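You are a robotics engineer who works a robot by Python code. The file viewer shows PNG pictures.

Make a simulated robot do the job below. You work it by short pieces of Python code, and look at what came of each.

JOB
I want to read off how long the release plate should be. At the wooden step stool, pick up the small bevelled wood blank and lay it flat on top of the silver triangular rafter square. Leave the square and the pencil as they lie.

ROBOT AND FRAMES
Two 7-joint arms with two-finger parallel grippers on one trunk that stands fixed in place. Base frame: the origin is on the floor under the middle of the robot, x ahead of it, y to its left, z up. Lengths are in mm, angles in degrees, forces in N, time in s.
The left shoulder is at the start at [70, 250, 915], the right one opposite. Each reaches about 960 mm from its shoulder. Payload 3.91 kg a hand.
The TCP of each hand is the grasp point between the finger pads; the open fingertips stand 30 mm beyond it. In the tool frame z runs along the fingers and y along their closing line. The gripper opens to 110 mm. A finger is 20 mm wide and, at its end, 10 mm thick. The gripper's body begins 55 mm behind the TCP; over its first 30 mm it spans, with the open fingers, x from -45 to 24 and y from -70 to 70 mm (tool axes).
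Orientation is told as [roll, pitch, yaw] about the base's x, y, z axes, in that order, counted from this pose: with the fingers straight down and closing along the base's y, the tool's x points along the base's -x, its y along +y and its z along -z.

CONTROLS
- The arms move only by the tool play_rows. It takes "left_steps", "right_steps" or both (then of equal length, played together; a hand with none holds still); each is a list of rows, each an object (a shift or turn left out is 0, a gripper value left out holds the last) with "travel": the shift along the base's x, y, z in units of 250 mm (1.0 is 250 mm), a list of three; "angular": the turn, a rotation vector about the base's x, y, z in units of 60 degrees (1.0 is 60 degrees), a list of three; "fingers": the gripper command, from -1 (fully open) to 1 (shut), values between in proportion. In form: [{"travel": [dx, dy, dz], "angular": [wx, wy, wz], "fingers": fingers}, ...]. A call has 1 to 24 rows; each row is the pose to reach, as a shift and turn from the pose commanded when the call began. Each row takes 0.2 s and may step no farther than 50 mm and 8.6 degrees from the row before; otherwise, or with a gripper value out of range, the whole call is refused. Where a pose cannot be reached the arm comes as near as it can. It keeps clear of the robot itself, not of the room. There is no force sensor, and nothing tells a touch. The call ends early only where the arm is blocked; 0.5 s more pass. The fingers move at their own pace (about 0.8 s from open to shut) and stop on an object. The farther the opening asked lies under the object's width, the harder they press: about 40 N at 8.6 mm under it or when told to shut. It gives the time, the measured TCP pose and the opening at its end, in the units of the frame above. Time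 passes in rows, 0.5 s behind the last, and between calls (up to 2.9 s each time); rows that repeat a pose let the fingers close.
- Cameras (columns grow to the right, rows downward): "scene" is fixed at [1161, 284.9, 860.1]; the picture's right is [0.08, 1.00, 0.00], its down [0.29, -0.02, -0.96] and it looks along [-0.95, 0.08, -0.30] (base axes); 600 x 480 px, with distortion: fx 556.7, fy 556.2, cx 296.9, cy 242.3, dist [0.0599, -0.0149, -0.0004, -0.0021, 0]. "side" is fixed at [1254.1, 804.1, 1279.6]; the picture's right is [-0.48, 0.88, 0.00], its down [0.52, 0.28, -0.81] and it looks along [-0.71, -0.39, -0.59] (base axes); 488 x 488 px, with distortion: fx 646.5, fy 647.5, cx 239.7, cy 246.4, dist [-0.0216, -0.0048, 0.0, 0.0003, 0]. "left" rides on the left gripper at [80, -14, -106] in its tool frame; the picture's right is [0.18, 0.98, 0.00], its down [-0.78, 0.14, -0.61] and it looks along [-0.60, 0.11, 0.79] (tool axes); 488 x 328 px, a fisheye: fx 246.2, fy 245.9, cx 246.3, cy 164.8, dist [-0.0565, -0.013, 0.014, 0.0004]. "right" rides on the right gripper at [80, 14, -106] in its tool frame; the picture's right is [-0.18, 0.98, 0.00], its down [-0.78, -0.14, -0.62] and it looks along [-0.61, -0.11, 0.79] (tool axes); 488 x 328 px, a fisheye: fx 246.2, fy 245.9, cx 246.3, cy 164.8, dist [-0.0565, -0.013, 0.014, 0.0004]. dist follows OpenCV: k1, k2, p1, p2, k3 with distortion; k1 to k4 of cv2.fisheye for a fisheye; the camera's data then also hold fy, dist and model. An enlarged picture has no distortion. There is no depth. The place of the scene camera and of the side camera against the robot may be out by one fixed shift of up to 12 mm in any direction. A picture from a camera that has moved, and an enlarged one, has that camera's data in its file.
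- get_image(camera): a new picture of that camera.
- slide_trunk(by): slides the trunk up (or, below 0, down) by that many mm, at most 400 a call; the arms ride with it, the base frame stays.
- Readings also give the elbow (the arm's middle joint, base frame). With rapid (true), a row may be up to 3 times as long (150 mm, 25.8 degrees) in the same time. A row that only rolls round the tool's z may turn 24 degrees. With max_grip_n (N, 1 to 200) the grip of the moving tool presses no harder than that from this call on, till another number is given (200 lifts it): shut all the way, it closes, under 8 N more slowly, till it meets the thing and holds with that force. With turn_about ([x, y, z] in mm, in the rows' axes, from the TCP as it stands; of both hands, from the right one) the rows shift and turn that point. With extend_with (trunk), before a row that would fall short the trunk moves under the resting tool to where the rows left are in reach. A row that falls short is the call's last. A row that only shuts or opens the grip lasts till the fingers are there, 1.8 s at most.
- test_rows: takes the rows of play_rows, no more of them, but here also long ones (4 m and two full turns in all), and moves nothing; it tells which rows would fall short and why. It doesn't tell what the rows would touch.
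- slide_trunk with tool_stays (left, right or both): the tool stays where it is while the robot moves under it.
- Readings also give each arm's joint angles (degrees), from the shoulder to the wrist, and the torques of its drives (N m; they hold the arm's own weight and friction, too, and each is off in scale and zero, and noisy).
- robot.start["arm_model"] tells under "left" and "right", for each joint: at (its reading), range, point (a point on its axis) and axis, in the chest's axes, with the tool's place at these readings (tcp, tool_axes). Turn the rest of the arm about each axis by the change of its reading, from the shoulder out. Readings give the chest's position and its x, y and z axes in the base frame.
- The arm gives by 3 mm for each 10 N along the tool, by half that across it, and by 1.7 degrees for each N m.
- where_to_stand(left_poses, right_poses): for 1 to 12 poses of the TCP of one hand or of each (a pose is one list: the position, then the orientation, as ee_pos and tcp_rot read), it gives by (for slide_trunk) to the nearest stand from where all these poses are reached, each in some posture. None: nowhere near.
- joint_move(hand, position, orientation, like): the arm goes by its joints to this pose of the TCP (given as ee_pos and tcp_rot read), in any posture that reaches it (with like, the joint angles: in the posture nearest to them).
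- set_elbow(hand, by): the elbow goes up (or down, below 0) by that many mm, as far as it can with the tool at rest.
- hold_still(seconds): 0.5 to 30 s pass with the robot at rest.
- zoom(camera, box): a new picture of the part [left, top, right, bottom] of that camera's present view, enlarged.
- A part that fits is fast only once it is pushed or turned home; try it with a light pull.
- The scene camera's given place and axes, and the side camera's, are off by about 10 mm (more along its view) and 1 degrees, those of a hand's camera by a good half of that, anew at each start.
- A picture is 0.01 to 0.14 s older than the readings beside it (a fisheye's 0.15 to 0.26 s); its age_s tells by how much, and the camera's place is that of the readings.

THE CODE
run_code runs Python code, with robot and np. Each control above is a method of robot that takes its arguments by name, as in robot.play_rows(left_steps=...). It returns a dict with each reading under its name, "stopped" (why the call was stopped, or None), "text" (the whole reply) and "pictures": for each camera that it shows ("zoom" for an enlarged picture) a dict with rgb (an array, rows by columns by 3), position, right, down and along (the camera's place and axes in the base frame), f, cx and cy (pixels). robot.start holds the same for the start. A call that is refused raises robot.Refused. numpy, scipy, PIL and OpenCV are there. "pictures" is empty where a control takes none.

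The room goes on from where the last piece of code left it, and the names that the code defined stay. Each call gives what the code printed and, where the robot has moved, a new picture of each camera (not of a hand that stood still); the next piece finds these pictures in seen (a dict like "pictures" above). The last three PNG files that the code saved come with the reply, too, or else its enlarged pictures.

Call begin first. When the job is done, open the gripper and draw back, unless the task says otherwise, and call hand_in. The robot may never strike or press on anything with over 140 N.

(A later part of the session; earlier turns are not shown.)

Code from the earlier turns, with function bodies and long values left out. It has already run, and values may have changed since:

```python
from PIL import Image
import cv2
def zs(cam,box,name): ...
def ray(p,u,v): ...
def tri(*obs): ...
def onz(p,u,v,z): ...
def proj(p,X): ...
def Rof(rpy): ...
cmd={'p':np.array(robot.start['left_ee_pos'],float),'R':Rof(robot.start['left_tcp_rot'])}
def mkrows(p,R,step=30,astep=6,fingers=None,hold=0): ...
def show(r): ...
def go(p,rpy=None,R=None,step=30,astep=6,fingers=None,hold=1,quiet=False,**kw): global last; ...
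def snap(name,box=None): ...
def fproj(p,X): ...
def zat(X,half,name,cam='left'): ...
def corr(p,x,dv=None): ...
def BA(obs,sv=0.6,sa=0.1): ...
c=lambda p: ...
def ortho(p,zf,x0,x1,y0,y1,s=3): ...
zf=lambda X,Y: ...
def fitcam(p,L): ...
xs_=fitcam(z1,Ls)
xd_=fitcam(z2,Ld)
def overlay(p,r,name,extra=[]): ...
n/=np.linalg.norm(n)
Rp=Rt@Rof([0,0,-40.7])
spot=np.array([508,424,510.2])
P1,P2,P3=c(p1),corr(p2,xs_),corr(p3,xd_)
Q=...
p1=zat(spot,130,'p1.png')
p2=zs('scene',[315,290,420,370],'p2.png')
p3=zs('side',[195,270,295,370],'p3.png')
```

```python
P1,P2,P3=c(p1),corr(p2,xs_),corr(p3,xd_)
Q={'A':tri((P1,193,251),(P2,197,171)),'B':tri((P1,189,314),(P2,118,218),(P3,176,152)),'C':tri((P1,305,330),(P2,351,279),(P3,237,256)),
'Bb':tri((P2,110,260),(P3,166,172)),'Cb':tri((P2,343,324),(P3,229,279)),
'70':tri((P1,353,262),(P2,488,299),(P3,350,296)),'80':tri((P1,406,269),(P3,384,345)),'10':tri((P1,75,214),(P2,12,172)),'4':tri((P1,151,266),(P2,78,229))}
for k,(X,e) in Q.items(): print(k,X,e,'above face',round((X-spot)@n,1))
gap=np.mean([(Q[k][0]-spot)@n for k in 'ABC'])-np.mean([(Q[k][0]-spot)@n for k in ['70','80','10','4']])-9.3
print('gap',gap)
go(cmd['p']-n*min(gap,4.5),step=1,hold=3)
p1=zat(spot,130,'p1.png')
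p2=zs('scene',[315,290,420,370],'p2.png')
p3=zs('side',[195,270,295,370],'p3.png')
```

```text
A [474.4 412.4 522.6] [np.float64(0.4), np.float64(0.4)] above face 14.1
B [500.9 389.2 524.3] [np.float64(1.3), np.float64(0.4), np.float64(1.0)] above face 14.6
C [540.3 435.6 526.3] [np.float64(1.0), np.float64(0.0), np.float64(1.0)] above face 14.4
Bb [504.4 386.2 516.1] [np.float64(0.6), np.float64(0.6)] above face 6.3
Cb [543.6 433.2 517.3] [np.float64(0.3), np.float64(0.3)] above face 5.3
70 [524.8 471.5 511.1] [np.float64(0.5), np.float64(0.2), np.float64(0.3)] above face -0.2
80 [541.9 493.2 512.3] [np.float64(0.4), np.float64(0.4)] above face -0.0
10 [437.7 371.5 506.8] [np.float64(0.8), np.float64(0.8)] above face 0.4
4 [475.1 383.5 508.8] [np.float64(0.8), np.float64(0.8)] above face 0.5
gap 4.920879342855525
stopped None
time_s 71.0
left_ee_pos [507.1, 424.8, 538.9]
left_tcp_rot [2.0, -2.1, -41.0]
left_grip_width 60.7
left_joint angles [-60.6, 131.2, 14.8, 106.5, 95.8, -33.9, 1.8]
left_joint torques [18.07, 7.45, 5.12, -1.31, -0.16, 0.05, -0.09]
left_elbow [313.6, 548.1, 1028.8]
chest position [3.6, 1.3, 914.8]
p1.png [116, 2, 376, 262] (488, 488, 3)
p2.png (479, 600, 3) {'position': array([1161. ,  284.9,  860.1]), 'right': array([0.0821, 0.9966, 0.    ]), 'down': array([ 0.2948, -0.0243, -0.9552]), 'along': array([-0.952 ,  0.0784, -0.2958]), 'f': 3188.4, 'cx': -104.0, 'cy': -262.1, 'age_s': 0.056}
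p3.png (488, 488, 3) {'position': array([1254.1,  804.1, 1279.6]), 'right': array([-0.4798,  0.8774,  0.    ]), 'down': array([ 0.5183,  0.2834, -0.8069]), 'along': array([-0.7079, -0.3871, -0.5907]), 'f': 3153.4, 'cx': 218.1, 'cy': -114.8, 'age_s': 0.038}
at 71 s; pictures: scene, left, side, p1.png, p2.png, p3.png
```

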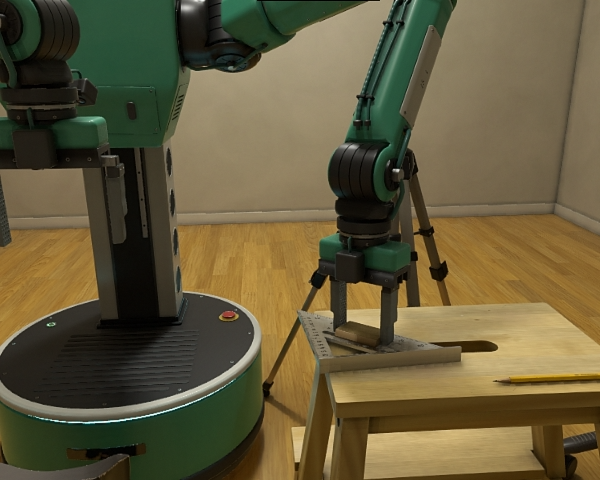

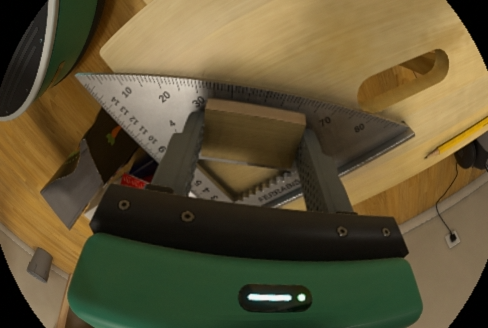

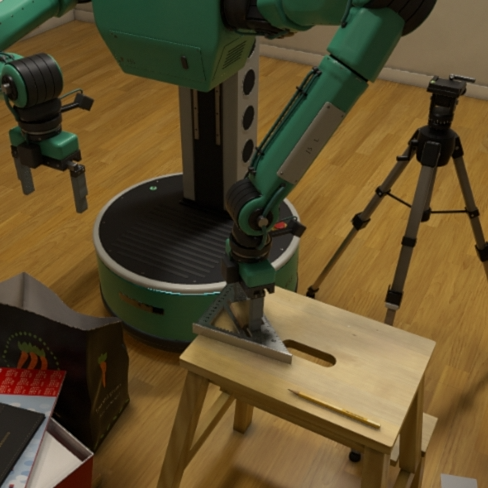

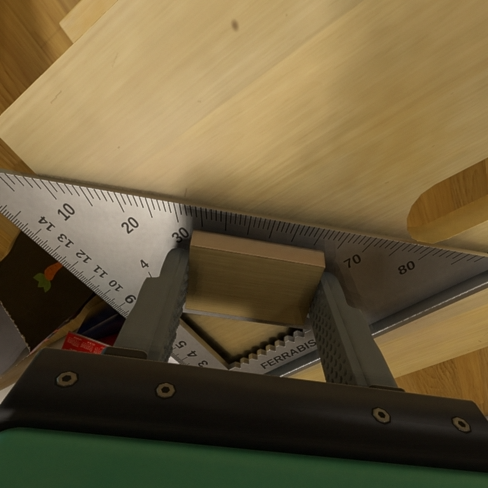

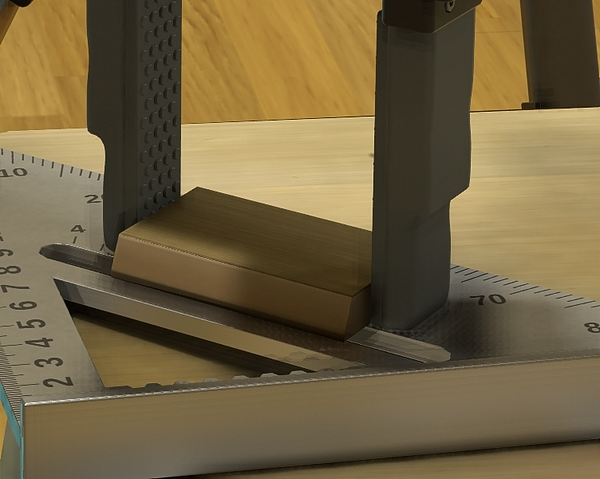

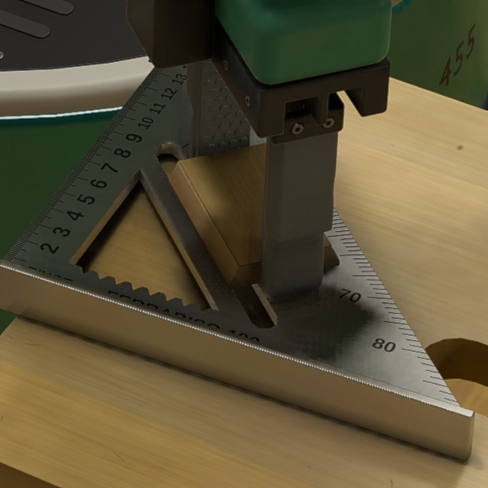

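```python
go(cmd['p'],fingers=-0.3,hold=4)
p2=zs('scene',[315,290,420,370],'p2.png')
go(cmd['p']+n*12,step=3,hold=0,quiet=True)
go(cmd['p']+n*55,step=12,hold=2)
p1=zat(spot,130,'p1.png')
p3=zs('scene',[315,290,420,370],'p3.png')
```

```text
stopped None
time_s 72.4
left_ee_pos [507.4, 424.9, 538.9]
left_tcp_rot [2.0, -2.1, -41.0]
left_grip_width 71.9
left_joint angles [-60.6, 131.2, 14.8, 106.4, 95.9, -33.9, 1.7]
left_joint torques [17.63, 6.63, 5.27, -1.76, -0.08, -0.06, -0.08]
left_elbow [312.4, 547.3, 1029.0]
chest position [3.5, 1.2, 914.8]
p2.png (479, 600, 3) {'position': array([1161. ,  284.9,  860.1]), 'right': array([0.0821, 0.9966, 0.    ]), 'down': array([ 0.2948, -0.0243, -0.9552]), 'along': array([-0.952 ,  0.0784, -0.2958]), 'f': 3188.4, 'cx': -104.0, 'cy': -262.1, 'age_s': 0.026}
stopped None
time_s 75.1
left_ee_pos [504.1, 423.9, 604.0]
left_tcp_rot [1.8, -2.0, -41.0]
left_grip_width 71.9
left_joint angles [-49.5, 128.6, 12.9, 110.8, 100.3, -40.7, -2.1]
left_joint torques [16.3, 9.52, 6.04, -2.55, -0.01, -0.06, -0.09]
left_elbow [276.5, 560.0, 1064.3]
chest position [3.6, 1.4, 914.8]
p1.png [115, 0, 375, 226] (488, 488, 3)
p3.png (479, 600, 3) {'position': array([1161. ,  284.9,  860.1]), 'right': array([0.0821, 0.9966, 0.    ]), 'down': array([ 0.2948, -0.0243, -0.9552]), 'along': array([-0.952 ,  0.0784, -0.2958]), 'f': 3188.4, 'cx': -104.0, 'cy': -262.1, 'age_s': 0.033}
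at 75 s; pictures: scene, left, side, p2.png, p1.png, p3.png
```

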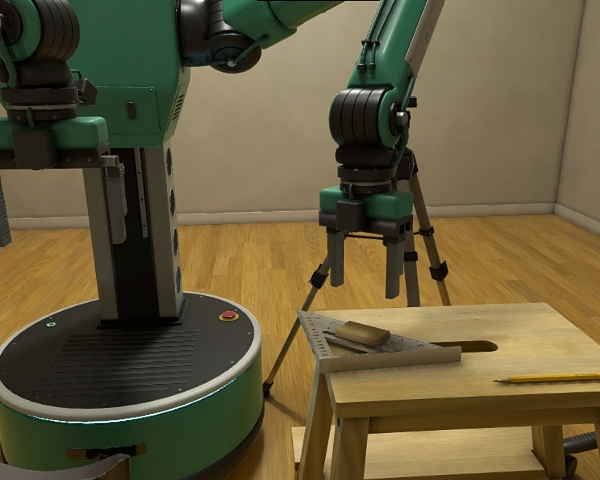

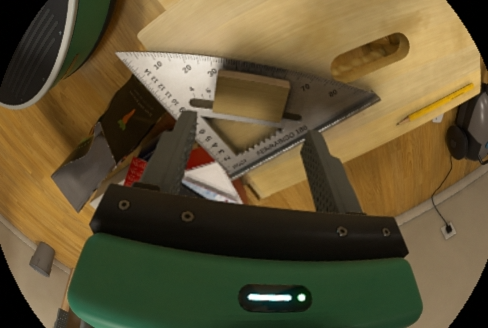

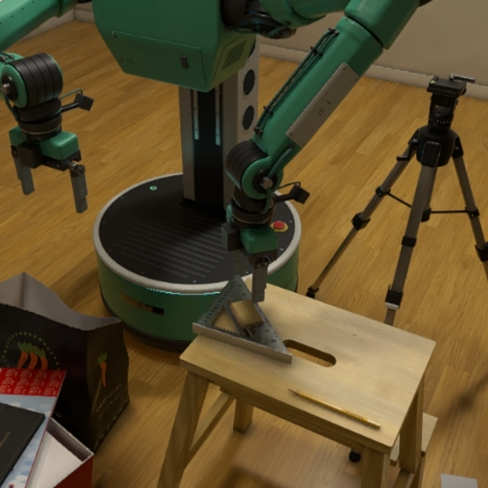

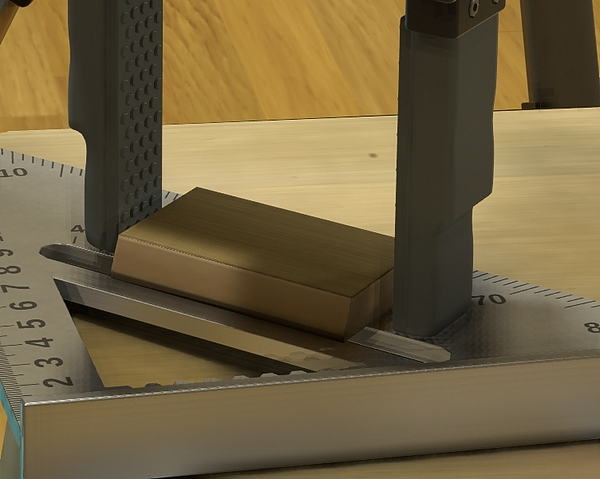

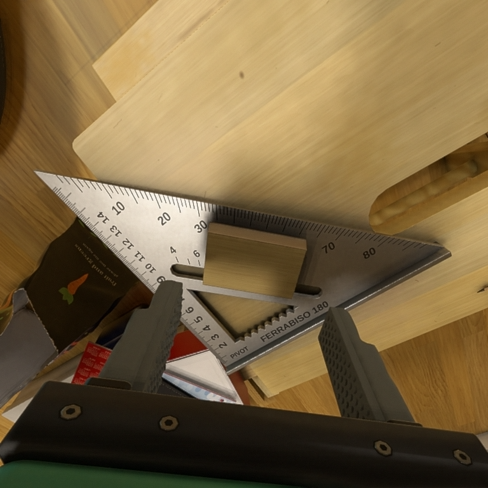

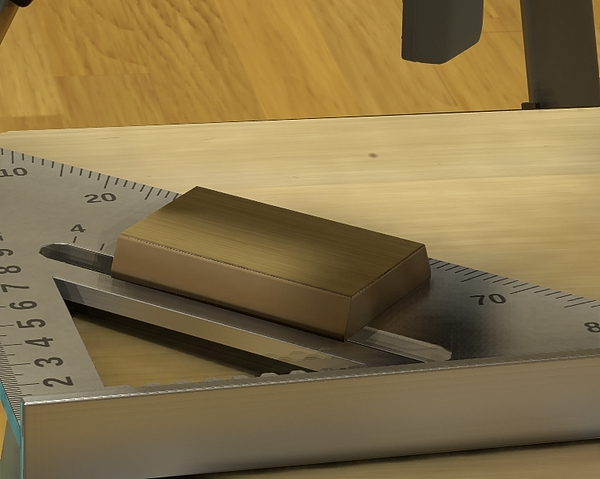

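```python
go([440,470,760],[0,0,-10],step=25,fingers=-1,hold=2)
r=robot.hold_still(seconds=4)
f1=zs('scene',[315,290,420,370],'f1.png')
print('change of blank zoom',np.abs(cv2.cvtColor(f1['rgb'],cv2.COLOR_RGB2GRAY).astype(int)-cv2.cvtColor(p3['rgb'],cv2.COLOR_RGB2GRAY))[180:345,105:435].mean())
f2=zs('side',[180,260,310,380],'f2.png')
now=robot.get_image(camera='side')['pictures']['side']['rgb'];a=robot.start['pictures']['side']['rgb']
Image.fromarray(np.hstack([a,now,np.clip(np.abs(a.astype(int)-now)*3,0,255).astype(np.uint8)])).save('cmp.png')
```

```text
stopped None
time_s 77.5
left_ee_pos [439.1, 469.5, 763.9]
left_tcp_rot [-0.1, 0.1, -10.3]
left_grip_width 109.5
left_joint angles [-10.4, 123.6, -5.2, 118.6, 113.9, -60.9, 13.6]
left_joint torques [10.19, 16.42, 7.04, -3.48, -0.12, 0.0, -0.05]
left_elbow [130.4, 585.8, 1126.8]
chest position [3.0, 1.5, 915.0]
f1.png (479, 600, 3) {'position': array([1161. ,  284.9,  860.1]), 'right': array([0.0821, 0.9966, 0.    ]), 'down': array([ 0.2948, -0.0243, -0.9552]), 'along': array([-0.952 ,  0.0784, -0.2958]), 'f': 3188.4, 'cx': -104.0, 'cy': -262.1, 'age_s': 0.048}
change of blank zoom 25.793957759412304
f2.png (488, 488, 3) {'position': array([1254.1,  804.1, 1279.6]), 'right': array([-0.4798,  0.8774,  0.    ]), 'down': array([ 0.5183,  0.2834, -0.8069]), 'along': array([-0.7079, -0.3871, -0.5907]), 'f': 2423.2, 'cx': 224.0, 'cy': -31.9, 'age_s': 0.03}
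at 82 s; pictures: scene, left, side, f1.png, f2.png, cmp.png
```

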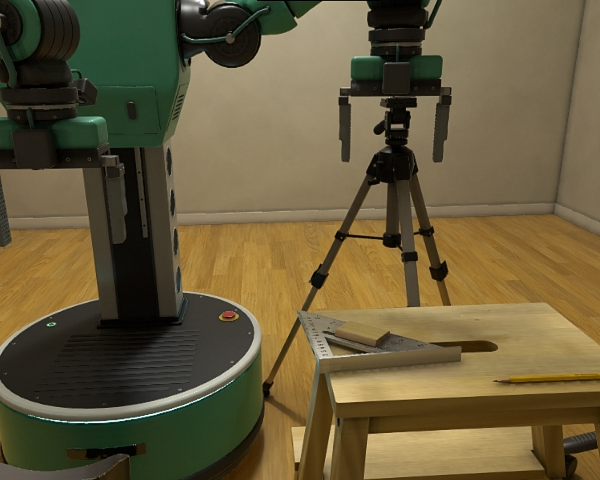

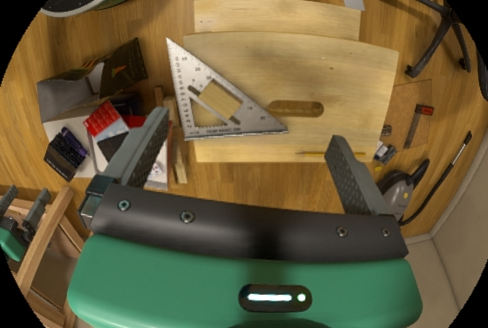

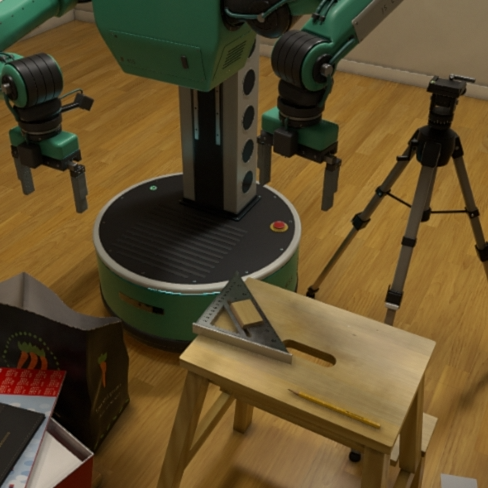

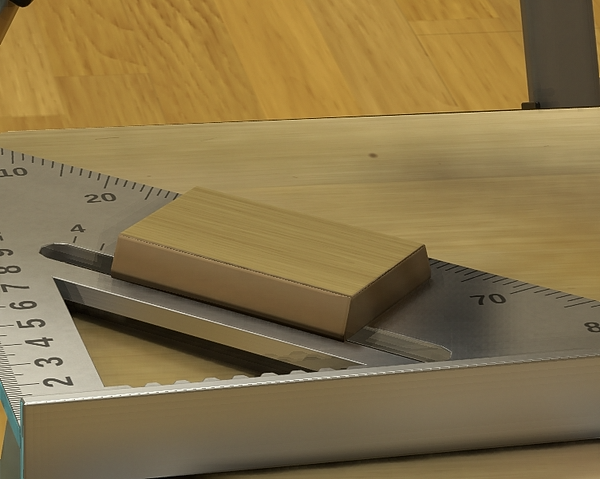

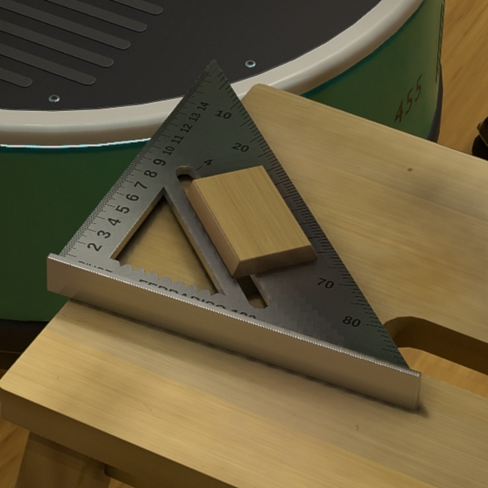

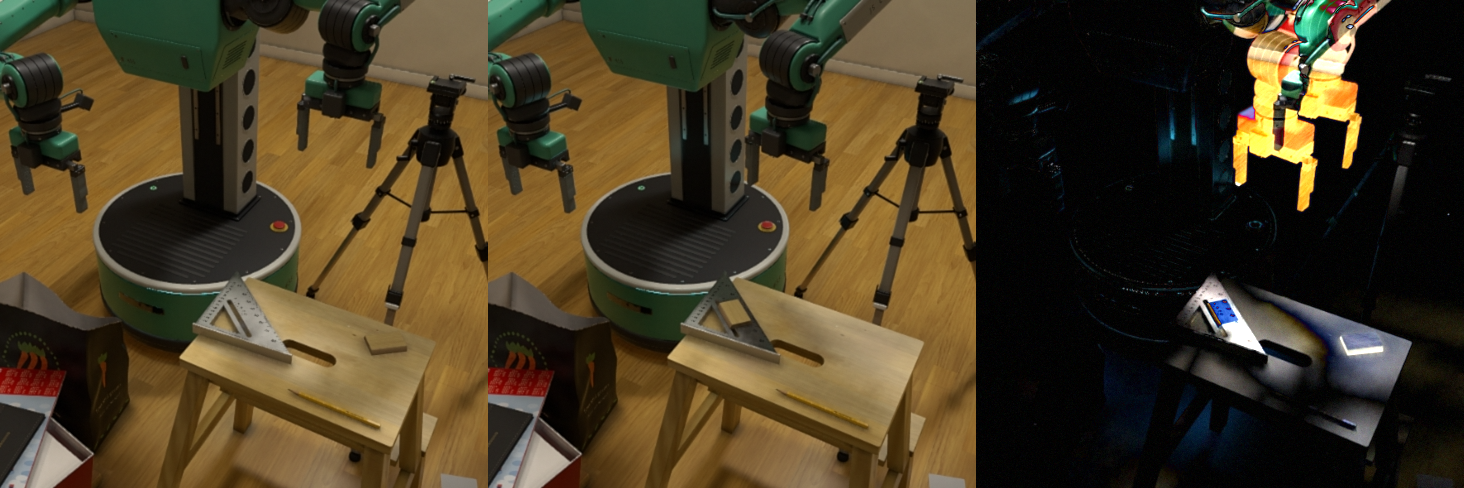

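Request:
hand_in()

```text
Handed in.
```

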